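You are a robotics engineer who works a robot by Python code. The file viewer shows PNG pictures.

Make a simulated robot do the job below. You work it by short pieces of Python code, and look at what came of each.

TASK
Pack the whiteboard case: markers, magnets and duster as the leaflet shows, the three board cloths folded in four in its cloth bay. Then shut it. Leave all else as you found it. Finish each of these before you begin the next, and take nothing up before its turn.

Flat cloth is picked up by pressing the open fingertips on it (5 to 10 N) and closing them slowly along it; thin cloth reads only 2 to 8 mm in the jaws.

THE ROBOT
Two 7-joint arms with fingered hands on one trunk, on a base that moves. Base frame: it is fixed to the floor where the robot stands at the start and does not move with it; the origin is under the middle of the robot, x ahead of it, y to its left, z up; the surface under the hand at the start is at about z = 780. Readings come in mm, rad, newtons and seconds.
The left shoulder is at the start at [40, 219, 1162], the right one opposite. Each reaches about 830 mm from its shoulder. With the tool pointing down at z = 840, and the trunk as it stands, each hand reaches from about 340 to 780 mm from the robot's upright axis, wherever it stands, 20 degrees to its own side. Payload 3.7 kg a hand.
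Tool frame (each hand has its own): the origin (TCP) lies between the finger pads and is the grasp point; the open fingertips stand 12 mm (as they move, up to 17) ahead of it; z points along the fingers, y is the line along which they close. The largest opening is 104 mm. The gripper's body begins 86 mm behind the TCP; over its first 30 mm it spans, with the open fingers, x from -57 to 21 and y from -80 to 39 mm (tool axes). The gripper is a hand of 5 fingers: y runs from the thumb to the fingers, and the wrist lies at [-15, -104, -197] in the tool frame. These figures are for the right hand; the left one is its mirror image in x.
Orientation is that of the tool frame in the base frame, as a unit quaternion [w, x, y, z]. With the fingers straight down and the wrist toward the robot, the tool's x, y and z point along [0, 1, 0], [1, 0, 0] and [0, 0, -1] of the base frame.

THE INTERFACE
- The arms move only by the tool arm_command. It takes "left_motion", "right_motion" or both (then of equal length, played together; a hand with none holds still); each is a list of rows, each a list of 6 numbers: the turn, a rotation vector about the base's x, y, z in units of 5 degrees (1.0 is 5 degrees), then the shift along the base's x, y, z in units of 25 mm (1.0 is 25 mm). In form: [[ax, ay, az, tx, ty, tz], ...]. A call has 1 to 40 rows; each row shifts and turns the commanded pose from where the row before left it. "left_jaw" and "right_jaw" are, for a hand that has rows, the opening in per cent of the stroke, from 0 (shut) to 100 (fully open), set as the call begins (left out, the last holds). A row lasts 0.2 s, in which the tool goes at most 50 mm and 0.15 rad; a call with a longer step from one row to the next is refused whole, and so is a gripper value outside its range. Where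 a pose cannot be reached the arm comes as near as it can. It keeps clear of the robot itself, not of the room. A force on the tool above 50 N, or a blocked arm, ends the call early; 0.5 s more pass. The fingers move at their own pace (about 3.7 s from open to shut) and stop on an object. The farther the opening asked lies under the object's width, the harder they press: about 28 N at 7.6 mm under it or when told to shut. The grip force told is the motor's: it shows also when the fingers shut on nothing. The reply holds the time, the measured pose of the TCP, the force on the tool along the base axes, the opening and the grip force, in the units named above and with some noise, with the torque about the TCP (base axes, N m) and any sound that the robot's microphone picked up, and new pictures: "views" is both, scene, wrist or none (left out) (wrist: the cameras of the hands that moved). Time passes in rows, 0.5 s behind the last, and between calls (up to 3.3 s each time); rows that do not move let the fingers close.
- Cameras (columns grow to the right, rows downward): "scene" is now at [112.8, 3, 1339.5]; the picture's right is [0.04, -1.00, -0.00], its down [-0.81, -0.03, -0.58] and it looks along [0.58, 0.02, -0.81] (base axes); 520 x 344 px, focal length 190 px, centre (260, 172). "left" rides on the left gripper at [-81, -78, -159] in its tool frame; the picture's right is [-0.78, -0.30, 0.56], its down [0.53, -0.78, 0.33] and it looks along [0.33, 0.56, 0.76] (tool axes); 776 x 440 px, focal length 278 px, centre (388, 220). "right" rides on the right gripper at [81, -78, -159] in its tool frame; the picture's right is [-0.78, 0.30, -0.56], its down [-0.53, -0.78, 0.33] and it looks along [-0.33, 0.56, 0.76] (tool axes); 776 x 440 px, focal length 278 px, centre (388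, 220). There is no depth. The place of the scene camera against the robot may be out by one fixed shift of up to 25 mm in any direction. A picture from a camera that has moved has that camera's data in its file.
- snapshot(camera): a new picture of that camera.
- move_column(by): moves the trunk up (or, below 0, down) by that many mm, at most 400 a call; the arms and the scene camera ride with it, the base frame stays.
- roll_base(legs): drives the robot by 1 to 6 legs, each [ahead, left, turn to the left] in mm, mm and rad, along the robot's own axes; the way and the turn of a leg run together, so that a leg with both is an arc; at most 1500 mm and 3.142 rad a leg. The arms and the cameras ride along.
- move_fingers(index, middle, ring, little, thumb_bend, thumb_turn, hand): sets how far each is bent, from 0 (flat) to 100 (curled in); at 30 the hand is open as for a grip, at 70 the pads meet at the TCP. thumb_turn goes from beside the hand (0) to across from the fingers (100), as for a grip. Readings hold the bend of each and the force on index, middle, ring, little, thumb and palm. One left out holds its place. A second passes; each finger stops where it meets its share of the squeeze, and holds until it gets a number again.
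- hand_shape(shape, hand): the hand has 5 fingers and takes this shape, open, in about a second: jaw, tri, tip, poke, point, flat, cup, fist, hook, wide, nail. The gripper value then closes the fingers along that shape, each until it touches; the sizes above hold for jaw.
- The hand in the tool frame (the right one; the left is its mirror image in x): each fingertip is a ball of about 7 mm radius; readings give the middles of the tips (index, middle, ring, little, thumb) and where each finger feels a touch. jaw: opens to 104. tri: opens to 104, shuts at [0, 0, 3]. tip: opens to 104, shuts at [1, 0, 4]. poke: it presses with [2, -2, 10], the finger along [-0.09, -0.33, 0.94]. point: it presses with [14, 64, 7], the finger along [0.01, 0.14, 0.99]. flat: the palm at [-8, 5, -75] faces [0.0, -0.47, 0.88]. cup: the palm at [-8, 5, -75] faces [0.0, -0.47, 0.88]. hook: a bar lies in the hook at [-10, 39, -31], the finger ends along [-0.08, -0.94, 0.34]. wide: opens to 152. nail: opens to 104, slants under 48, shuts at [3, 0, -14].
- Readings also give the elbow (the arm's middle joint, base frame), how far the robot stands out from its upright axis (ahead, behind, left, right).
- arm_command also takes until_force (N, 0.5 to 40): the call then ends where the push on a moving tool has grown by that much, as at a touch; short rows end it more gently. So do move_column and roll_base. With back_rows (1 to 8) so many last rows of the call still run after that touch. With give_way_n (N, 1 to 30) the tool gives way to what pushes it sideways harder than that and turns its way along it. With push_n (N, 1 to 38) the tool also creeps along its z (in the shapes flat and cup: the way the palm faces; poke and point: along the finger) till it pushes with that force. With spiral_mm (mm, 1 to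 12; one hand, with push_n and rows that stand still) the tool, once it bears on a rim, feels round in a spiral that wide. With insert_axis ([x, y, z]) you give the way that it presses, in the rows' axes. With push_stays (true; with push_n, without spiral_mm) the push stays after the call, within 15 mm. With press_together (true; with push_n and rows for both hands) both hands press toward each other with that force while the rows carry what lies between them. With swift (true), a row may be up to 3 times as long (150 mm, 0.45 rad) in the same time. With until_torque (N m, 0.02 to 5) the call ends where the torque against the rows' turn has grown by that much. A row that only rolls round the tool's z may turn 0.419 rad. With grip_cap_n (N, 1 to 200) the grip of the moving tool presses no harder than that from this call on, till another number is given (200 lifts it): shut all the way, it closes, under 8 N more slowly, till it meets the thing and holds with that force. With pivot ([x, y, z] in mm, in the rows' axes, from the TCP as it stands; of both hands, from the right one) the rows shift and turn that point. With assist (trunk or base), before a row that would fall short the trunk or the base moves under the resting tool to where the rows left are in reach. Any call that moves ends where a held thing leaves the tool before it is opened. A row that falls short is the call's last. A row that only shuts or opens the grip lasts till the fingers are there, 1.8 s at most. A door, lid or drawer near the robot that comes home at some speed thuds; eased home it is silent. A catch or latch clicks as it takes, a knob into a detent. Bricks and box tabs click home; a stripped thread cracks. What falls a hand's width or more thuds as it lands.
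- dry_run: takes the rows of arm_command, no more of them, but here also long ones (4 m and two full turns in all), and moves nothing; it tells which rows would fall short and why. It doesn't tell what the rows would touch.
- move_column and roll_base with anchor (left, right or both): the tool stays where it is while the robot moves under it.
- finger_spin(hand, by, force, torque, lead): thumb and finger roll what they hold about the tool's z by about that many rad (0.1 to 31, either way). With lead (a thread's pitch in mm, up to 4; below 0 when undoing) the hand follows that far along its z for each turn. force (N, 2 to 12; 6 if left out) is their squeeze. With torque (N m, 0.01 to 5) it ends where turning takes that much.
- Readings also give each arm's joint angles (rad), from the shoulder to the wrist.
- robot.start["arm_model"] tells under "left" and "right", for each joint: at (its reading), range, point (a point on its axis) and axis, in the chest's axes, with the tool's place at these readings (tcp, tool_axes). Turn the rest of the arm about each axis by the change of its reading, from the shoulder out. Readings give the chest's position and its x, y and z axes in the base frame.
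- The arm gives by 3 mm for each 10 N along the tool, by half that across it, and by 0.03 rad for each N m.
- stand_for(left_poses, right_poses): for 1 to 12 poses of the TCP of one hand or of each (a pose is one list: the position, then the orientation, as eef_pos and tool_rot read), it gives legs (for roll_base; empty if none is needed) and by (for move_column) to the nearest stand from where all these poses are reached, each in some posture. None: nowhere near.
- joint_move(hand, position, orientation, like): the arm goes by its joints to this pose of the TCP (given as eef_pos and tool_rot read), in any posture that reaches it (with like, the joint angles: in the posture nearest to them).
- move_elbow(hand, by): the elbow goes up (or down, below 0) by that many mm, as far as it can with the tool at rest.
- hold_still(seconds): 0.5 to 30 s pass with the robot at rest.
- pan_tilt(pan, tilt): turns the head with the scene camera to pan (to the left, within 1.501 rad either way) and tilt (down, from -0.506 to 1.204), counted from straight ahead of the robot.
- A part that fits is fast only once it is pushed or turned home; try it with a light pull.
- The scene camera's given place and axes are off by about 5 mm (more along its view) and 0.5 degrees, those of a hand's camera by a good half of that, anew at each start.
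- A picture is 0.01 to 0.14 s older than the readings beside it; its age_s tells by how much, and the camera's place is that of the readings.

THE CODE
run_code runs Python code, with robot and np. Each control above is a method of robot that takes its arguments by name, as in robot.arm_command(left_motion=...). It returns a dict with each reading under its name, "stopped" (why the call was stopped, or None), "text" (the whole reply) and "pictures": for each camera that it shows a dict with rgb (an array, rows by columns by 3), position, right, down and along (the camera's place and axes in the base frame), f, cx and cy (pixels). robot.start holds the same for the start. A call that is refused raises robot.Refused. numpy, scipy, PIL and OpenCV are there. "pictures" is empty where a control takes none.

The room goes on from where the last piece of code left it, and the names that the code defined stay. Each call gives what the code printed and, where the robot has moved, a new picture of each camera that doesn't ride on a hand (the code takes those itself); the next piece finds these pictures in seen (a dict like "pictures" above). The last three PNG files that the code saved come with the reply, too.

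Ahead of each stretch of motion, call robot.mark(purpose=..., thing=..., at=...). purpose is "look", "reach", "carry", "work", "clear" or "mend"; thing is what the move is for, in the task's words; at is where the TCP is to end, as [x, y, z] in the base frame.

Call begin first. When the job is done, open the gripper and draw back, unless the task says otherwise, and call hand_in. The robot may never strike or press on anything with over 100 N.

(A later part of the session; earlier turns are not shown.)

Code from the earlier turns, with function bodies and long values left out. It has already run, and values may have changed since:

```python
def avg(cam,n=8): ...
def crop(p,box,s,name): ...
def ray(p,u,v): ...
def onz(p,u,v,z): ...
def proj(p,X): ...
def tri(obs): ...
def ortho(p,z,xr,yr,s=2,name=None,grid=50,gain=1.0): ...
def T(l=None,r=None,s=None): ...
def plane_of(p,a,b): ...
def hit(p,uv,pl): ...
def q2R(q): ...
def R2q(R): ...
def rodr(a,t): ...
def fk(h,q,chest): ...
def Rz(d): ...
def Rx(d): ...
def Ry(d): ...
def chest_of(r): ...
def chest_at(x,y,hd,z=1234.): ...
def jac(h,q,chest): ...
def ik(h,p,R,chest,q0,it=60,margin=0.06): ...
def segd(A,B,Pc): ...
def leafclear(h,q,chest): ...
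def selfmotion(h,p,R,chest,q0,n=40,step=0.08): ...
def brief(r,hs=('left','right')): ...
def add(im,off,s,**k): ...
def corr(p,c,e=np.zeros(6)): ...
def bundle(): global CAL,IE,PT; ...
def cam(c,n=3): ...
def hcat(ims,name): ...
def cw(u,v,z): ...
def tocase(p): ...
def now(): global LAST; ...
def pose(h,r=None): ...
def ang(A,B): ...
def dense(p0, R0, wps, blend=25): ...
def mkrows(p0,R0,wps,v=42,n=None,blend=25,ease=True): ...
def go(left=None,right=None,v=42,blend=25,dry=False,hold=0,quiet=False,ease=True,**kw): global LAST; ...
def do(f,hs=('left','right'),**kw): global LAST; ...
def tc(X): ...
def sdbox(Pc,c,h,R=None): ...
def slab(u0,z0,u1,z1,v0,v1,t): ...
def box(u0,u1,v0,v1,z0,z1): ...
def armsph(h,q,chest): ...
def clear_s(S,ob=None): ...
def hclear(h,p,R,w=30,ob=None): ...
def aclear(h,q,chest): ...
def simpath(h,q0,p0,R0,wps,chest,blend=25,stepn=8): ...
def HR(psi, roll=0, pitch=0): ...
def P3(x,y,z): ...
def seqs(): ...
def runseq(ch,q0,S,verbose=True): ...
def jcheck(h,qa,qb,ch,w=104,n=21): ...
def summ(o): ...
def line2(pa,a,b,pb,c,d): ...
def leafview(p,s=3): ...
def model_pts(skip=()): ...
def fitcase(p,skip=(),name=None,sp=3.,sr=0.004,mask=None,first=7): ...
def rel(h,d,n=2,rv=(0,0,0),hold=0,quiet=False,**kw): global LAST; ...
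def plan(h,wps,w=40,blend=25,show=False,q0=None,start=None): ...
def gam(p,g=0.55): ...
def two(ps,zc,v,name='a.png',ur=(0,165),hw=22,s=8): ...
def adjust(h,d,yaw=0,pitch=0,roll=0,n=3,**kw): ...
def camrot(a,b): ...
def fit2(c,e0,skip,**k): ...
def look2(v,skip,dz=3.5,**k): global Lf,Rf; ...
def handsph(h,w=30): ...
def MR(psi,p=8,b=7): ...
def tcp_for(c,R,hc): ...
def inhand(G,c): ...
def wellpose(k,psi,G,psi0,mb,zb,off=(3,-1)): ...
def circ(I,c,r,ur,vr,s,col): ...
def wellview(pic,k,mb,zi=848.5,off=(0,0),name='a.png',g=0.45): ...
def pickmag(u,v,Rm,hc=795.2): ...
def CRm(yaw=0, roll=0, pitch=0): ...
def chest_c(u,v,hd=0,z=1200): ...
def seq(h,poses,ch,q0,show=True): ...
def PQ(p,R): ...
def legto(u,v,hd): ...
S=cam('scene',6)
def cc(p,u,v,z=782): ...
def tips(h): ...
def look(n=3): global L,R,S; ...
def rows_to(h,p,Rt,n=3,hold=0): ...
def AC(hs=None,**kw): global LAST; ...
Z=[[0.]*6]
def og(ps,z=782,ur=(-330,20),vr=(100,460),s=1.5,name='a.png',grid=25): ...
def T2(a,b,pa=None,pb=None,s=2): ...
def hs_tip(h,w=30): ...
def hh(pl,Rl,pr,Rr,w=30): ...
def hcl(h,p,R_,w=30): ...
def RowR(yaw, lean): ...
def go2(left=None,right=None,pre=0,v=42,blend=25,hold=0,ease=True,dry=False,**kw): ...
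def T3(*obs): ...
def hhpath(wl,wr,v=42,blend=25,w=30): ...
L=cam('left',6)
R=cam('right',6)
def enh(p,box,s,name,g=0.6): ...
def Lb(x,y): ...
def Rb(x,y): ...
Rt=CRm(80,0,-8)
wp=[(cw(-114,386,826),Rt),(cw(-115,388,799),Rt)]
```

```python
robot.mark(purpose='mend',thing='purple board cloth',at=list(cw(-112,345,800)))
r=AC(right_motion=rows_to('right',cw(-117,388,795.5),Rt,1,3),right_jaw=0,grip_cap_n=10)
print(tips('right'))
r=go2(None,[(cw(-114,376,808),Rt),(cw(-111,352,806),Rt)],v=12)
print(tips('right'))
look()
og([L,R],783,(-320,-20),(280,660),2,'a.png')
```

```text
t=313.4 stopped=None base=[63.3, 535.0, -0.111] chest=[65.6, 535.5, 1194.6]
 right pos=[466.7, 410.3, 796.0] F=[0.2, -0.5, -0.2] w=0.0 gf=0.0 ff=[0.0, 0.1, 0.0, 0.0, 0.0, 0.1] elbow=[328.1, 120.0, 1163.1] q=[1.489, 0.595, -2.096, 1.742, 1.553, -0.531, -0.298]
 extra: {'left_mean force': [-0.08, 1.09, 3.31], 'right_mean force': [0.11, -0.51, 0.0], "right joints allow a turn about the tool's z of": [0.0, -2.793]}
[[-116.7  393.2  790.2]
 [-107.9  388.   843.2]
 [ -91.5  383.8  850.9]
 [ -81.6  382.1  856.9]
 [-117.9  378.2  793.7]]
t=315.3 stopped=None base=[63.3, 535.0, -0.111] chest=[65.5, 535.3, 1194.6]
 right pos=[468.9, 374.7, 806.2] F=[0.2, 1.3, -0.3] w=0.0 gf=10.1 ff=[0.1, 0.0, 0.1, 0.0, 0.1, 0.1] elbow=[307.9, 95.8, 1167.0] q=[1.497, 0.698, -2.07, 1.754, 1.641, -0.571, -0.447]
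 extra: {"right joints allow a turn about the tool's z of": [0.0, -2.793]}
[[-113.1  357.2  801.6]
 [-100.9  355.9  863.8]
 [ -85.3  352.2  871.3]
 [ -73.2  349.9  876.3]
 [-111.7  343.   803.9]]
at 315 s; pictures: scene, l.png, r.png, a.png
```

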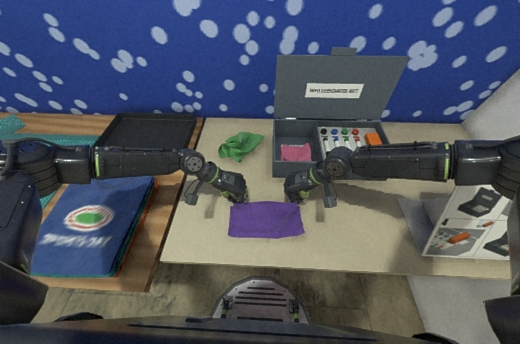

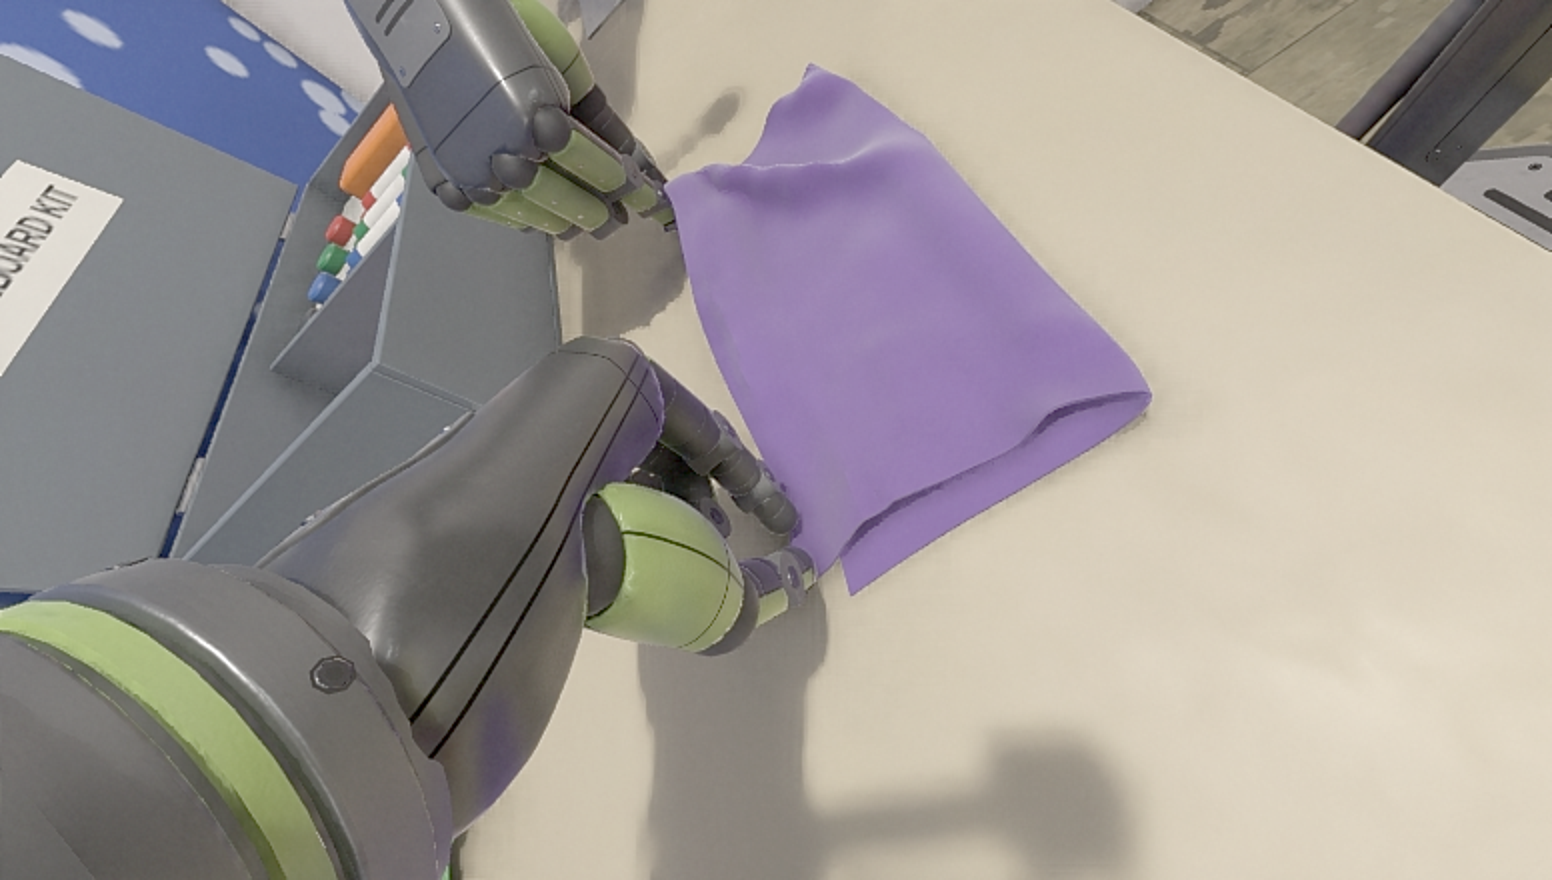

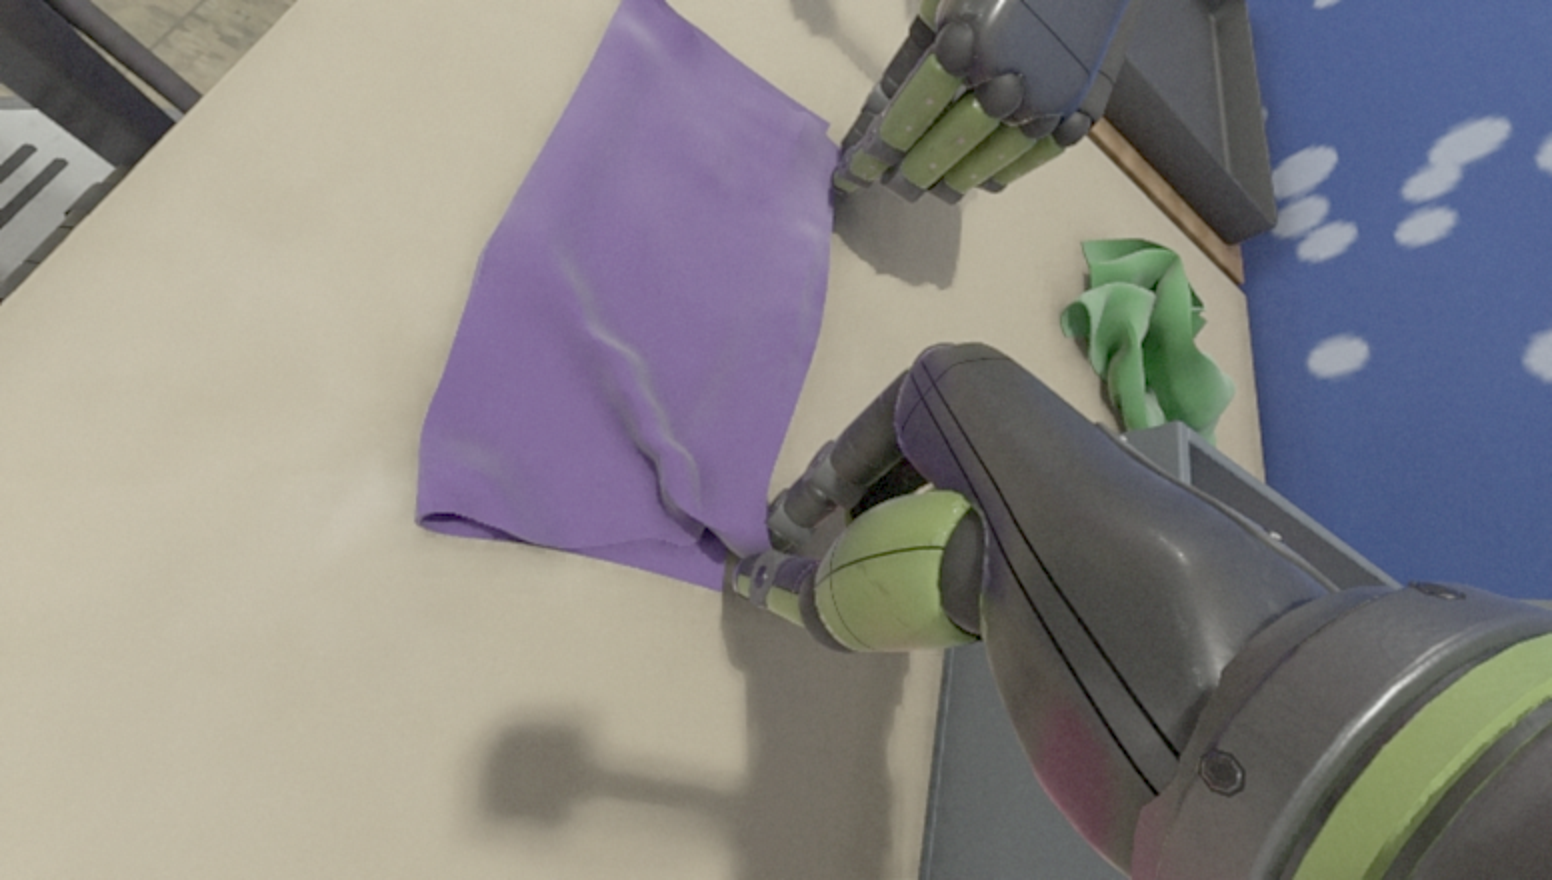

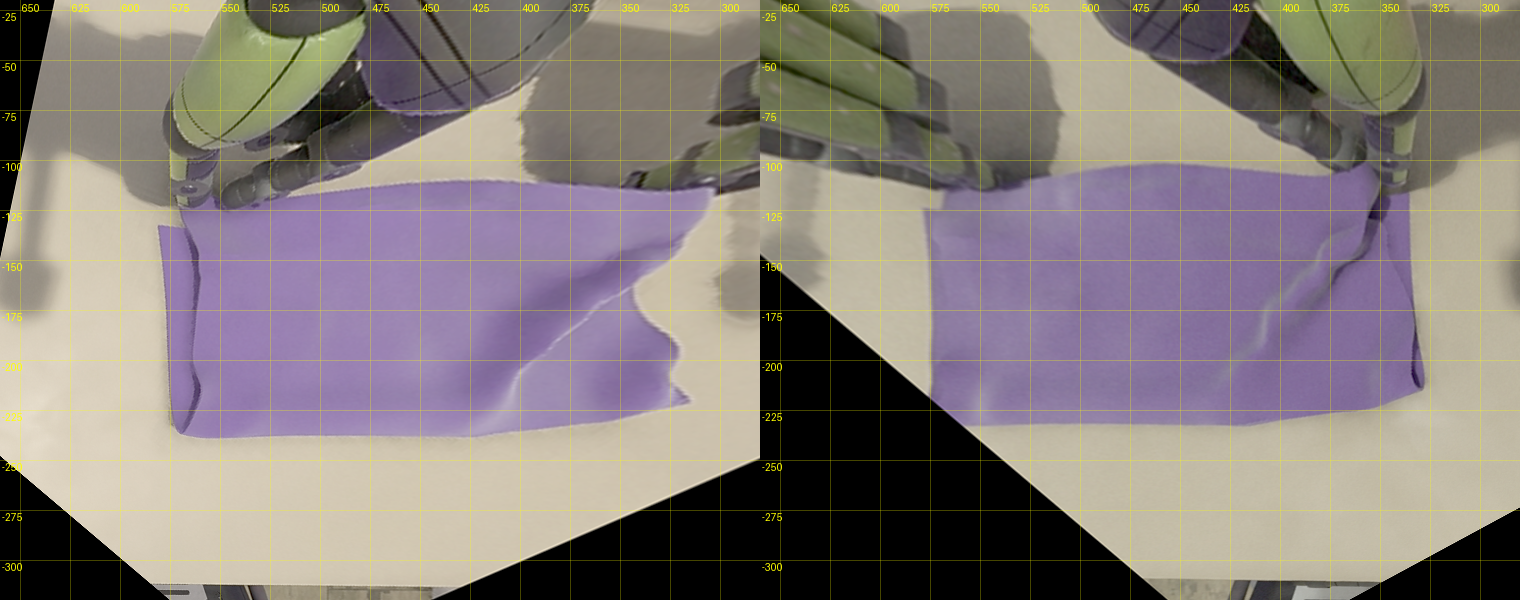

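```python
robot.mark(purpose='mend',thing='purple board cloth',at=list(cw(-104,342,798)))
r=go2(None,[(cw(-104,342,798),Rt)],v=8)
robot.mark(purpose='clear',thing='purple board cloth',at=list(cw(-92,336,825)))
Rl=pose('left')[1]
r=go2([(cw(-119,556,800),Rl),(cw(-125,556,830),Rl)],[(cw(-97,338,802),Rt),(cw(-92,338,830),Rt)],pre=2,v=15,right_jaw=20)
look()
og([L,R,S],783,(-300,-60),(290,620),1.6,'a.png')
```

```text
t=316.6 stopped=None base=[63.3, 535.0, -0.111] chest=[65.7, 535.2, 1194.6]
 right pos=[473.9, 364.0, 798.0] F=[0.1, 1.0, -0.2] w=0.0 gf=10.0 ff=[0.1, 0.0, 0.1, 0.1, 0.0, 0.0] elbow=[305.1, 93.1, 1160.1] q=[1.47, 0.709, -2.054, 1.712, 1.686, -0.579, -0.536]
 extra: {"right joints allow a turn about the tool's z of": [0.0, -2.618]}
t=319.1 stopped=None base=[63.3, 535.0, -0.111] chest=[65.8, 535.1, 1194.5]
 left pos=[477.9, 579.1, 829.4] F=[-0.1, 0.3, -0.4] w=4.2 gf=0.0 ff=[0.0, 0.1, 0.0, 0.1, 0.1, 0.0] elbow=[390.0, 923.1, 1152.0] q=[1.424, 0.749, -1.934, 1.775, 1.864, -0.614, -0.824]
 right pos=[486.0, 357.7, 829.7] F=[-0.3, -0.8, -0.4] w=22.8 gf=0.2 ff=[0.0, 0.0, 0.0, 0.0, 0.1, 0.0] elbow=[301.2, 88.1, 1178.0] q=[1.536, 0.733, -2.035, 1.726, 1.754, -0.635, -0.571]
 extra: {"left joints allow a turn about the tool's z of": [2.793, -0.175], "right joints allow a turn about the tool's z of": [0.175, -2.618]}
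at 319 s; pictures: scene, l.png, r.png, a.png
```

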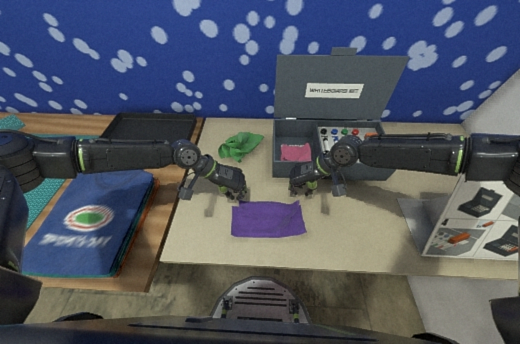

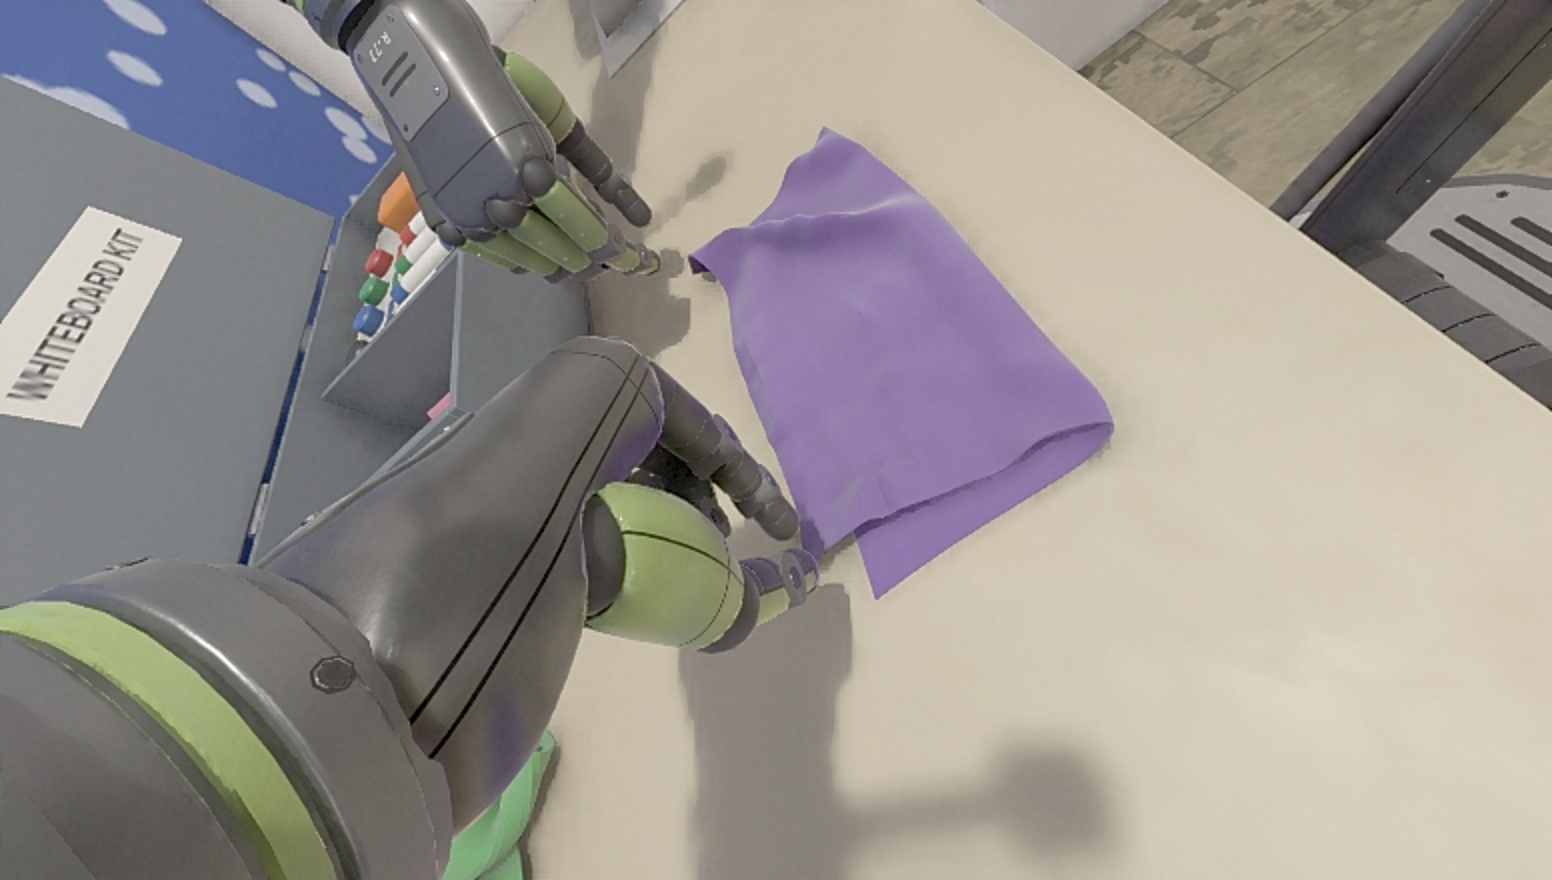

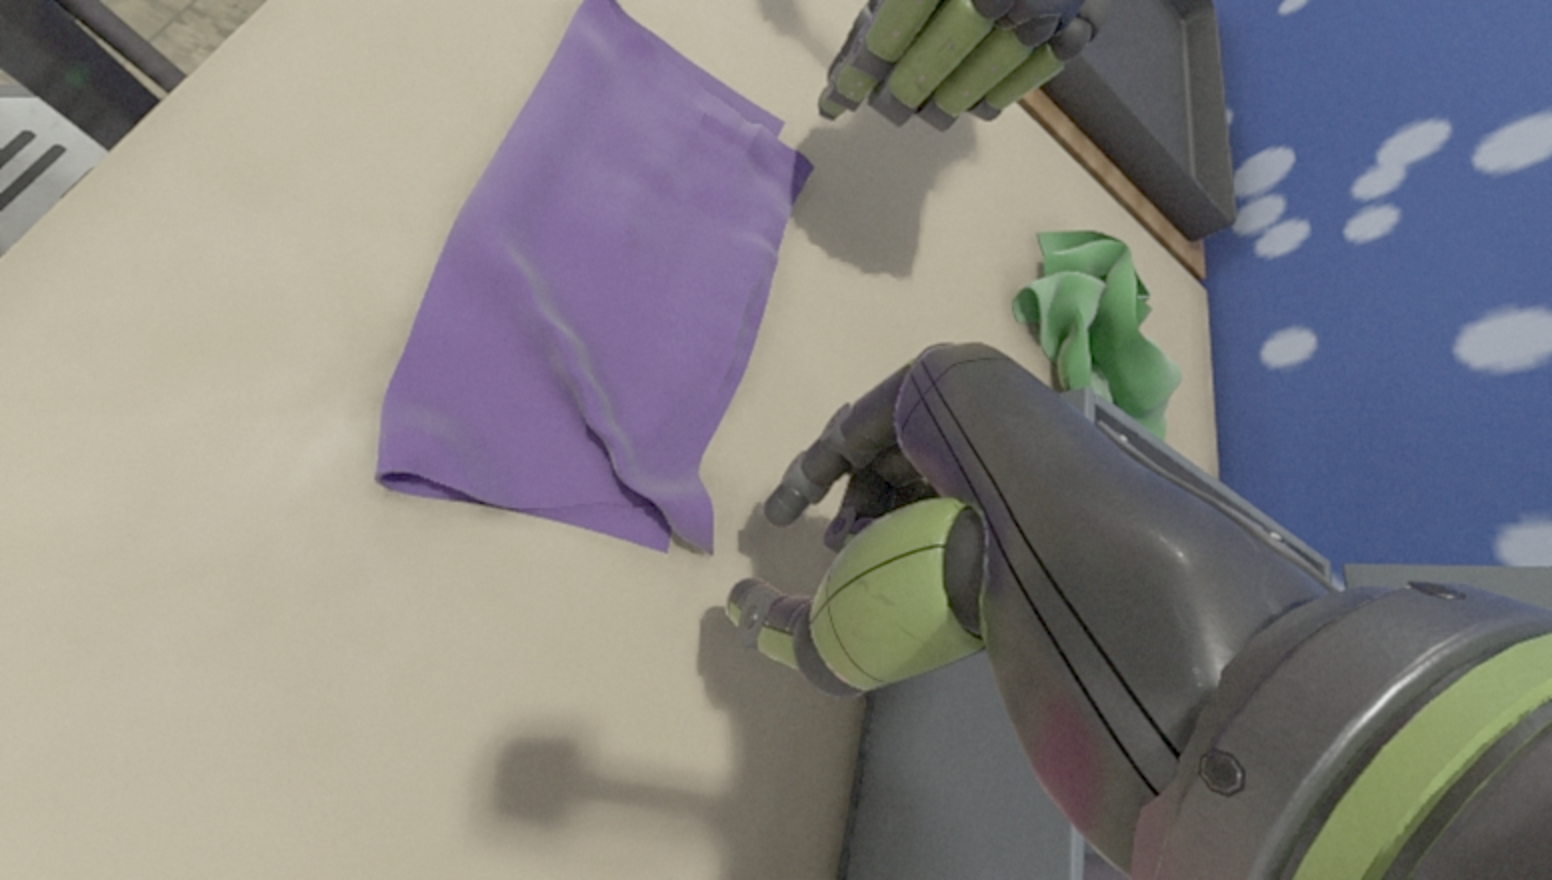

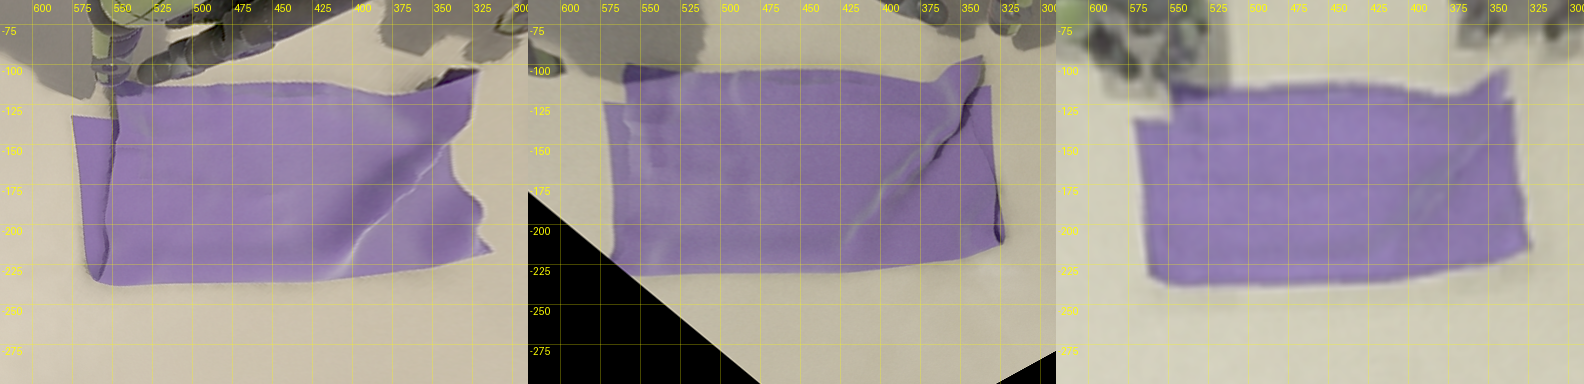

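```python
RN=RowR(-88,12);RF=RowR(88,0)
wl=[(cw(-200,520,832),RN),(cw(-223,462,824),RN),(cw(-223,447,813),RN)]
wr=[(cw(-120,390,835),RF),(cw(-139,438,824),RF),(cw(-139,450,813),RF)]
plan('left',wl);plan('right',wr)
print(hhpath(wl,wr))
```

```text
left fail 0 arm (250.5, 'front', 17) hand (120.7, 'lwall', 9) @0/18 lim 0.33 j4 jump 0.17 min|q6| 0.44 q [1.18, 0.55, -1.87, 2.13, 0.62, -0.75, 0.29] elbow [ 400.  868. 1083.]
right fail 0 arm (111.5, 'leaf', 7) hand (34.7, 'front', 9) @0/15 lim 0.53 j3 jump 0.05 min|q6| 0.46 q [1.45, 0.53, -2.04, 1.76, 1.65, -0.46, -0.46] elbow [ 340.  138. 1152.]
[110.4, 79.6, 49.5, 19.7, 19.5, 19.9]
at 319 s; pictures: none, as the robot has not moved
```

```python
robot.mark(purpose='reach',thing='purple board cloth',at=list(cw(-139,450,795)))
r=go2(wl,wr,v=30,left_jaw=34,right_jaw=34)
print(tips('left')[[0,4]],tips('right')[[0,4]])
look()
og([L,R,S],783,(-300,-60),(290,620),1.6,'a.png')
```

```text
t=321.5 stopped=None base=[63.3, 535.0, -0.111] chest=[65.5, 535.1, 1194.2]
 left pos=[368.5, 482.1, 812.5] F=[0.1, 0.4, -0.2] w=33.9 gf=0.0 ff=[0.0, 0.0, 0.0, 0.1, 0.1, 0.0] elbow=[397.2, 870.9, 1078.2] q=[1.161, 0.559, -1.848, 2.138, 0.613, -0.77, 0.279]
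 right pos=[451.8, 474.9, 812.9] F=[-0.4, -0.5, -0.2] w=36.0 gf=0.1 ff=[0.1, 0.0, 0.0, 0.1, 0.1, 0.1] elbow=[339.8, 137.9, 1153.9] q=[1.459, 0.531, -2.042, 1.772, 1.634, -0.459, -0.431]
 extra: {"left joints allow a turn about the tool's z of": [1.571, -2.269], "right joints allow a turn about the tool's z of": [0.0, -2.793]}
[[-220.7  423.2  808.8]
 [-223.   472.1  809.6]] [[-137.7  475.6  808.9]
 [-140.5  423.9  809.8]]
at 321 s; pictures: scene, l.png, r.png, a.png
```

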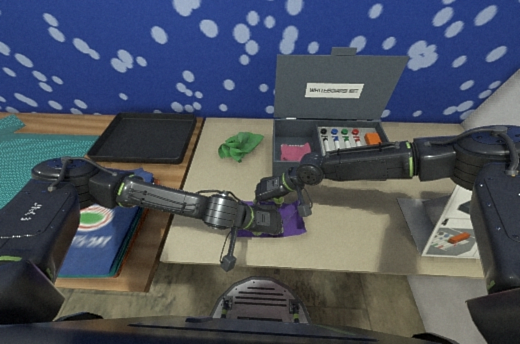

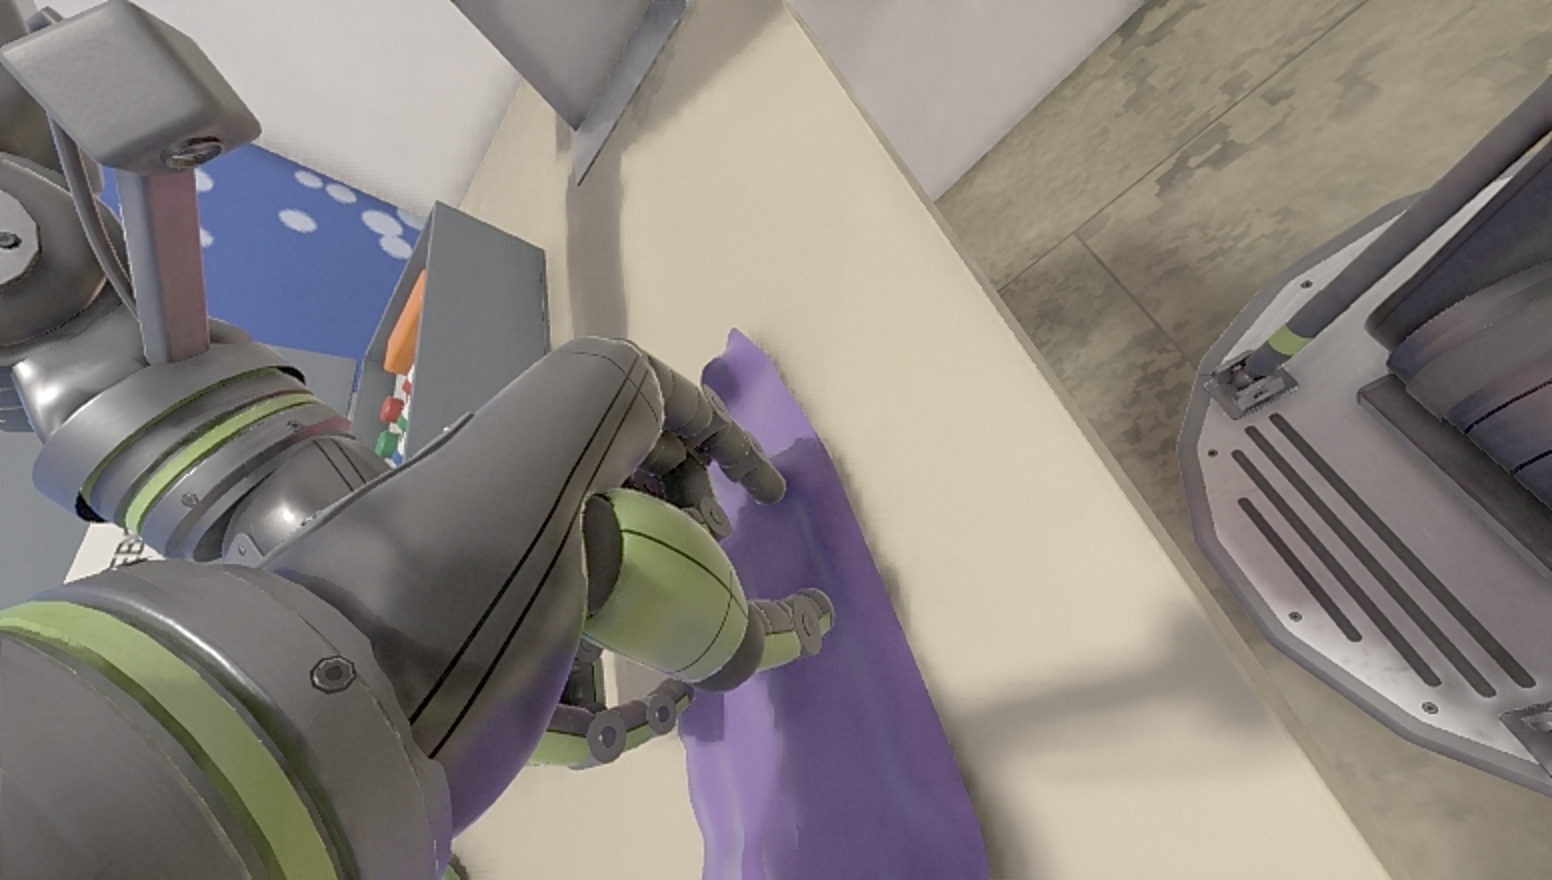

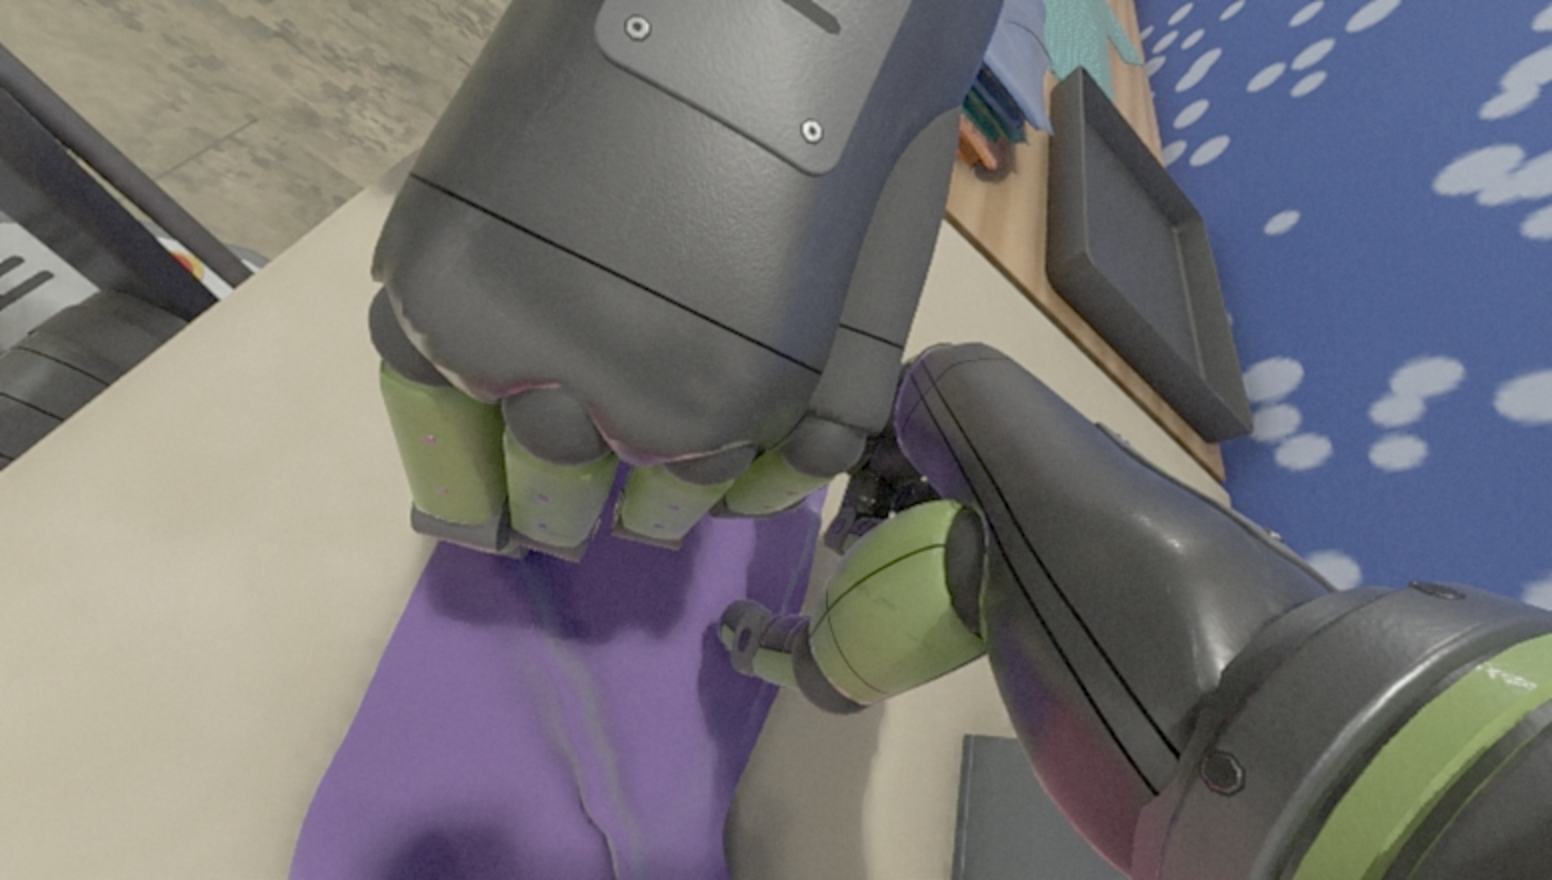

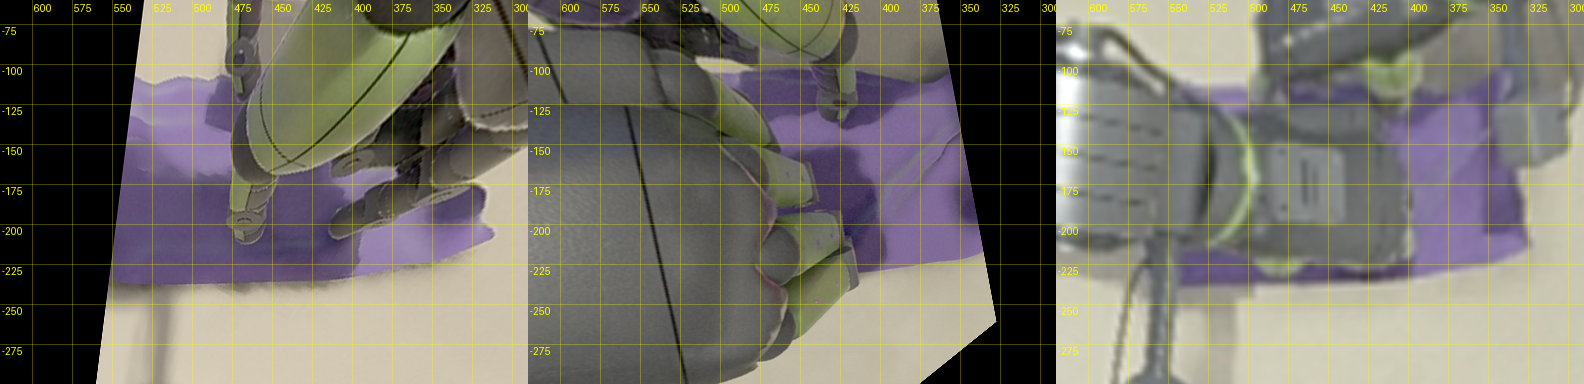

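```python
robot.mark(purpose='reach',thing='purple board cloth',at=list(cw(-139,450,795)))
r=AC(left_motion=rows_to('left',cw(-223.5,447,801),RN,2,4),right_motion=rows_to('right',cw(-139,450,801),RF,2,4),push_n=6)
print(tc(pose('left')[0]),tc(pose('right')[0]))
r=AC(left_motion=Z*3,right_motion=Z*3,push_n=5,left_jaw=0,right_jaw=0,grip_cap_n=10)
print(tips('left')[[0,4]],tips('right')[[0,4]])
robot.mark(purpose='work',thing='purple board cloth',at=list(cw(-139,450,860)))
r=go2([(cw(-223.5,447,860),RN)],[(cw(-140,450,860),RF)],v=18)
print(tips('left')[[0,4]],tips('right')[[0,4]])
look()
```

```text
t=322.8 stopped=None base=[63.2, 535.0, -0.111] chest=[63.9, 535.6, 1194.3]
 left pos=[369.2, 480.6, 792.9] F=[-1.1, 1.5, 6.5] w=34.6 gf=0.1 ff=[0.0, 0.0, 0.0, 0.0, 2.9, 0.1] elbow=[392.9, 867.9, 1067.1] q=[1.119, 0.546, -1.859, 2.086, 0.579, -0.737, 0.267]
 right pos=[452.1, 475.1, 793.6] F=[-0.5, -1.1, 6.5] w=36.4 gf=0.2 ff=[0.0, 0.0, 0.0, 0.0, 0.0, 0.1] elbow=[340.0, 141.9, 1140.1] q=[1.41, 0.517, -2.044, 1.726, 1.625, -0.44, -0.461]
 extra: {'left_mean force': [-0.26, 0.88, 2.72], 'left_touch': [None, None, None, None, [-2.9, -29.4, 11.7]], 'right_mean force': [-0.07, -0.87, 3.48], "left joints allow a turn about the tool's z of": [0.524, -2.443], "right joints allow a turn about the tool's z of": [0.0, -2.793]}
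[-221.8  446.4  792.9] [-138.8  450.3  793.6]
t=326.1 stopped=None base=[63.3, 535.0, -0.111] chest=[64.5, 535.5, 1194.2]
 left pos=[370.0, 480.0, 793.7] F=[0.2, 0.5, 6.1] w=0.0 gf=9.5 ff=[0.1, 0.1, 0.0, 0.0, 0.1, 0.1] elbow=[393.8, 866.8, 1068.3] q=[1.124, 0.545, -1.859, 2.082, 0.593, -0.733, 0.262]
 right pos=[452.1, 475.5, 794.1] F=[-1.1, -0.6, 5.1] w=0.0 gf=9.5 ff=[0.0, 0.0, 0.0, 0.0, 0.0, 0.0] elbow=[340.0, 141.9, 1140.1] q=[1.41, 0.517, -2.04, 1.728, 1.627, -0.442, -0.459]
 extra: {'left_mean force': [0.67, 0.47, 5.37], 'right_mean force': [-1.65, -0.41, 4.89], "left joints allow a turn about the tool's z of": [0.524, -2.443], "right joints allow a turn about the tool's z of": [0.0, -2.793]}
[[-220.5  435.6  788.4]
 [-220.3  450.5  789.6]] [[-148.3  454.1  790.4]
 [-137.2  443.7  791. ]]
t=327.9 stopped=None base=[63.3, 535.0, -0.111] chest=[65.5, 535.2, 1195.6]
 left pos=[367.4, 483.0, 858.0] F=[1.5, -0.2, -0.3] w=0.0 gf=9.8 ff=[0.0, 0.0, 0.0, 0.0, 0.0, 0.0] elbow=[405.0, 873.0, 1104.9] q=[1.251, 0.571, -1.799, 2.227, 0.733, -0.84, 0.281]
 right pos=[450.4, 474.2, 858.7] F=[-1.9, 0.1, 0.1] w=0.0 gf=9.6 ff=[0.0, 0.1, 0.1, 0.0, 0.1, 0.1] elbow=[335.0, 127.1, 1180.0] q=[1.541, 0.572, -2.004, 1.855, 1.66, -0.525, -0.386]
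 extra: {"left joints allow a turn about the tool's z of": [1.571, -2.094], "right joints allow a turn about the tool's z of": [0.0, -2.793]}
[[-223.4  438.3  852.6]
 [-223.2  453.2  854. ]] [[-149.8  452.6  855. ]
 [-138.7  442.2  855.6]]
at 328 s; pictures: scene, l.png, r.png
```

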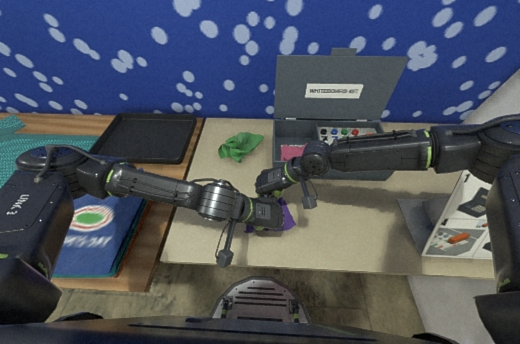

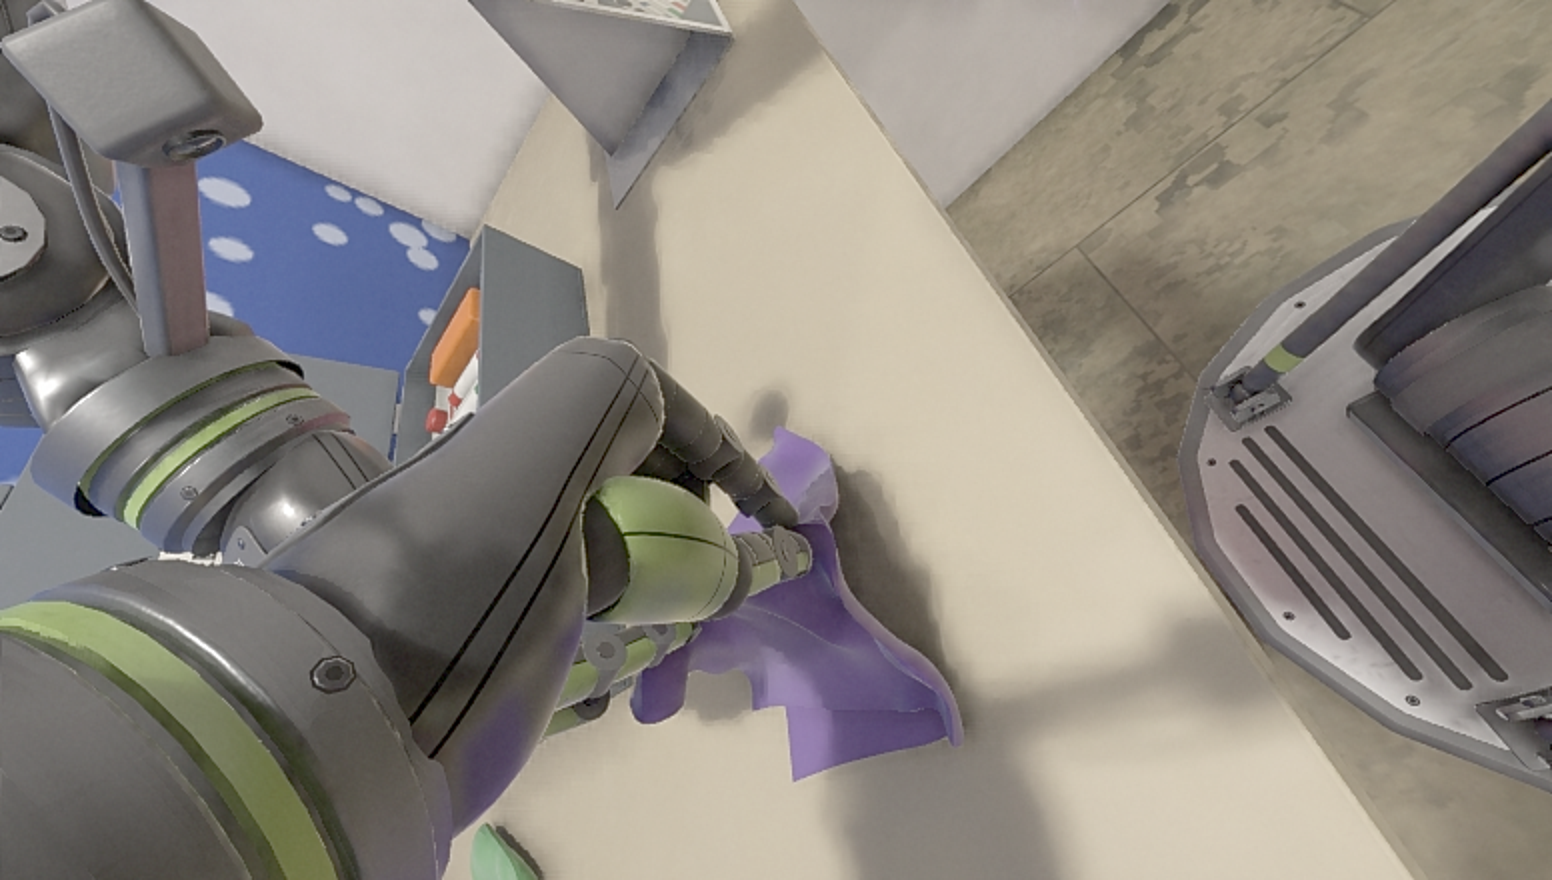

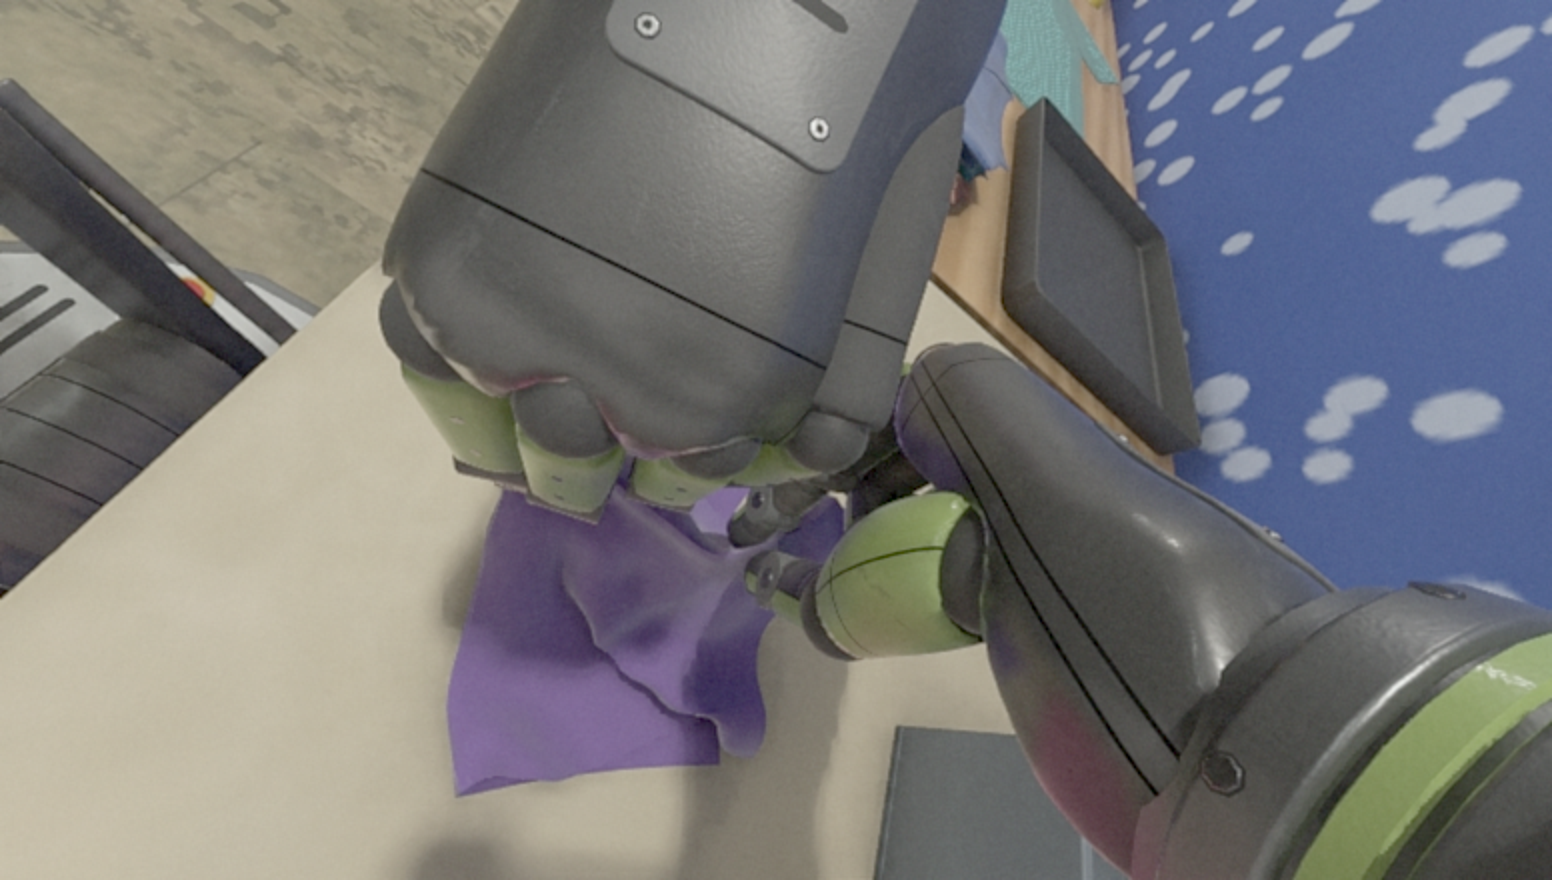

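```python
print('L bottom far corner',cc(L,795/2,780/2,781),'L fold corner',cc(L,960/2,745/2,783),'top corner?',cc(L,752/2,708/2,783))
print('R bottom far',cc(R,720/2,765/2,781),'R fold corner',cc(R,458/2,796/2,783))
L=cam('left',6);R=cam('right',6)
enh(L,(300,200,500,400),5,'b.png'); enh(R,(210,220,440,410),5,'c.png')
```

```text
L bottom far corner [-127.1  513.7  781. ] L fold corner [-216.7  521.4  783. ] top corner? [-111.9  477.4  783. ]
R bottom far [-94.2 386.6 781. ] R fold corner [-185.7  353.3  783. ]
at 328 s; pictures: b.png, c.png
```

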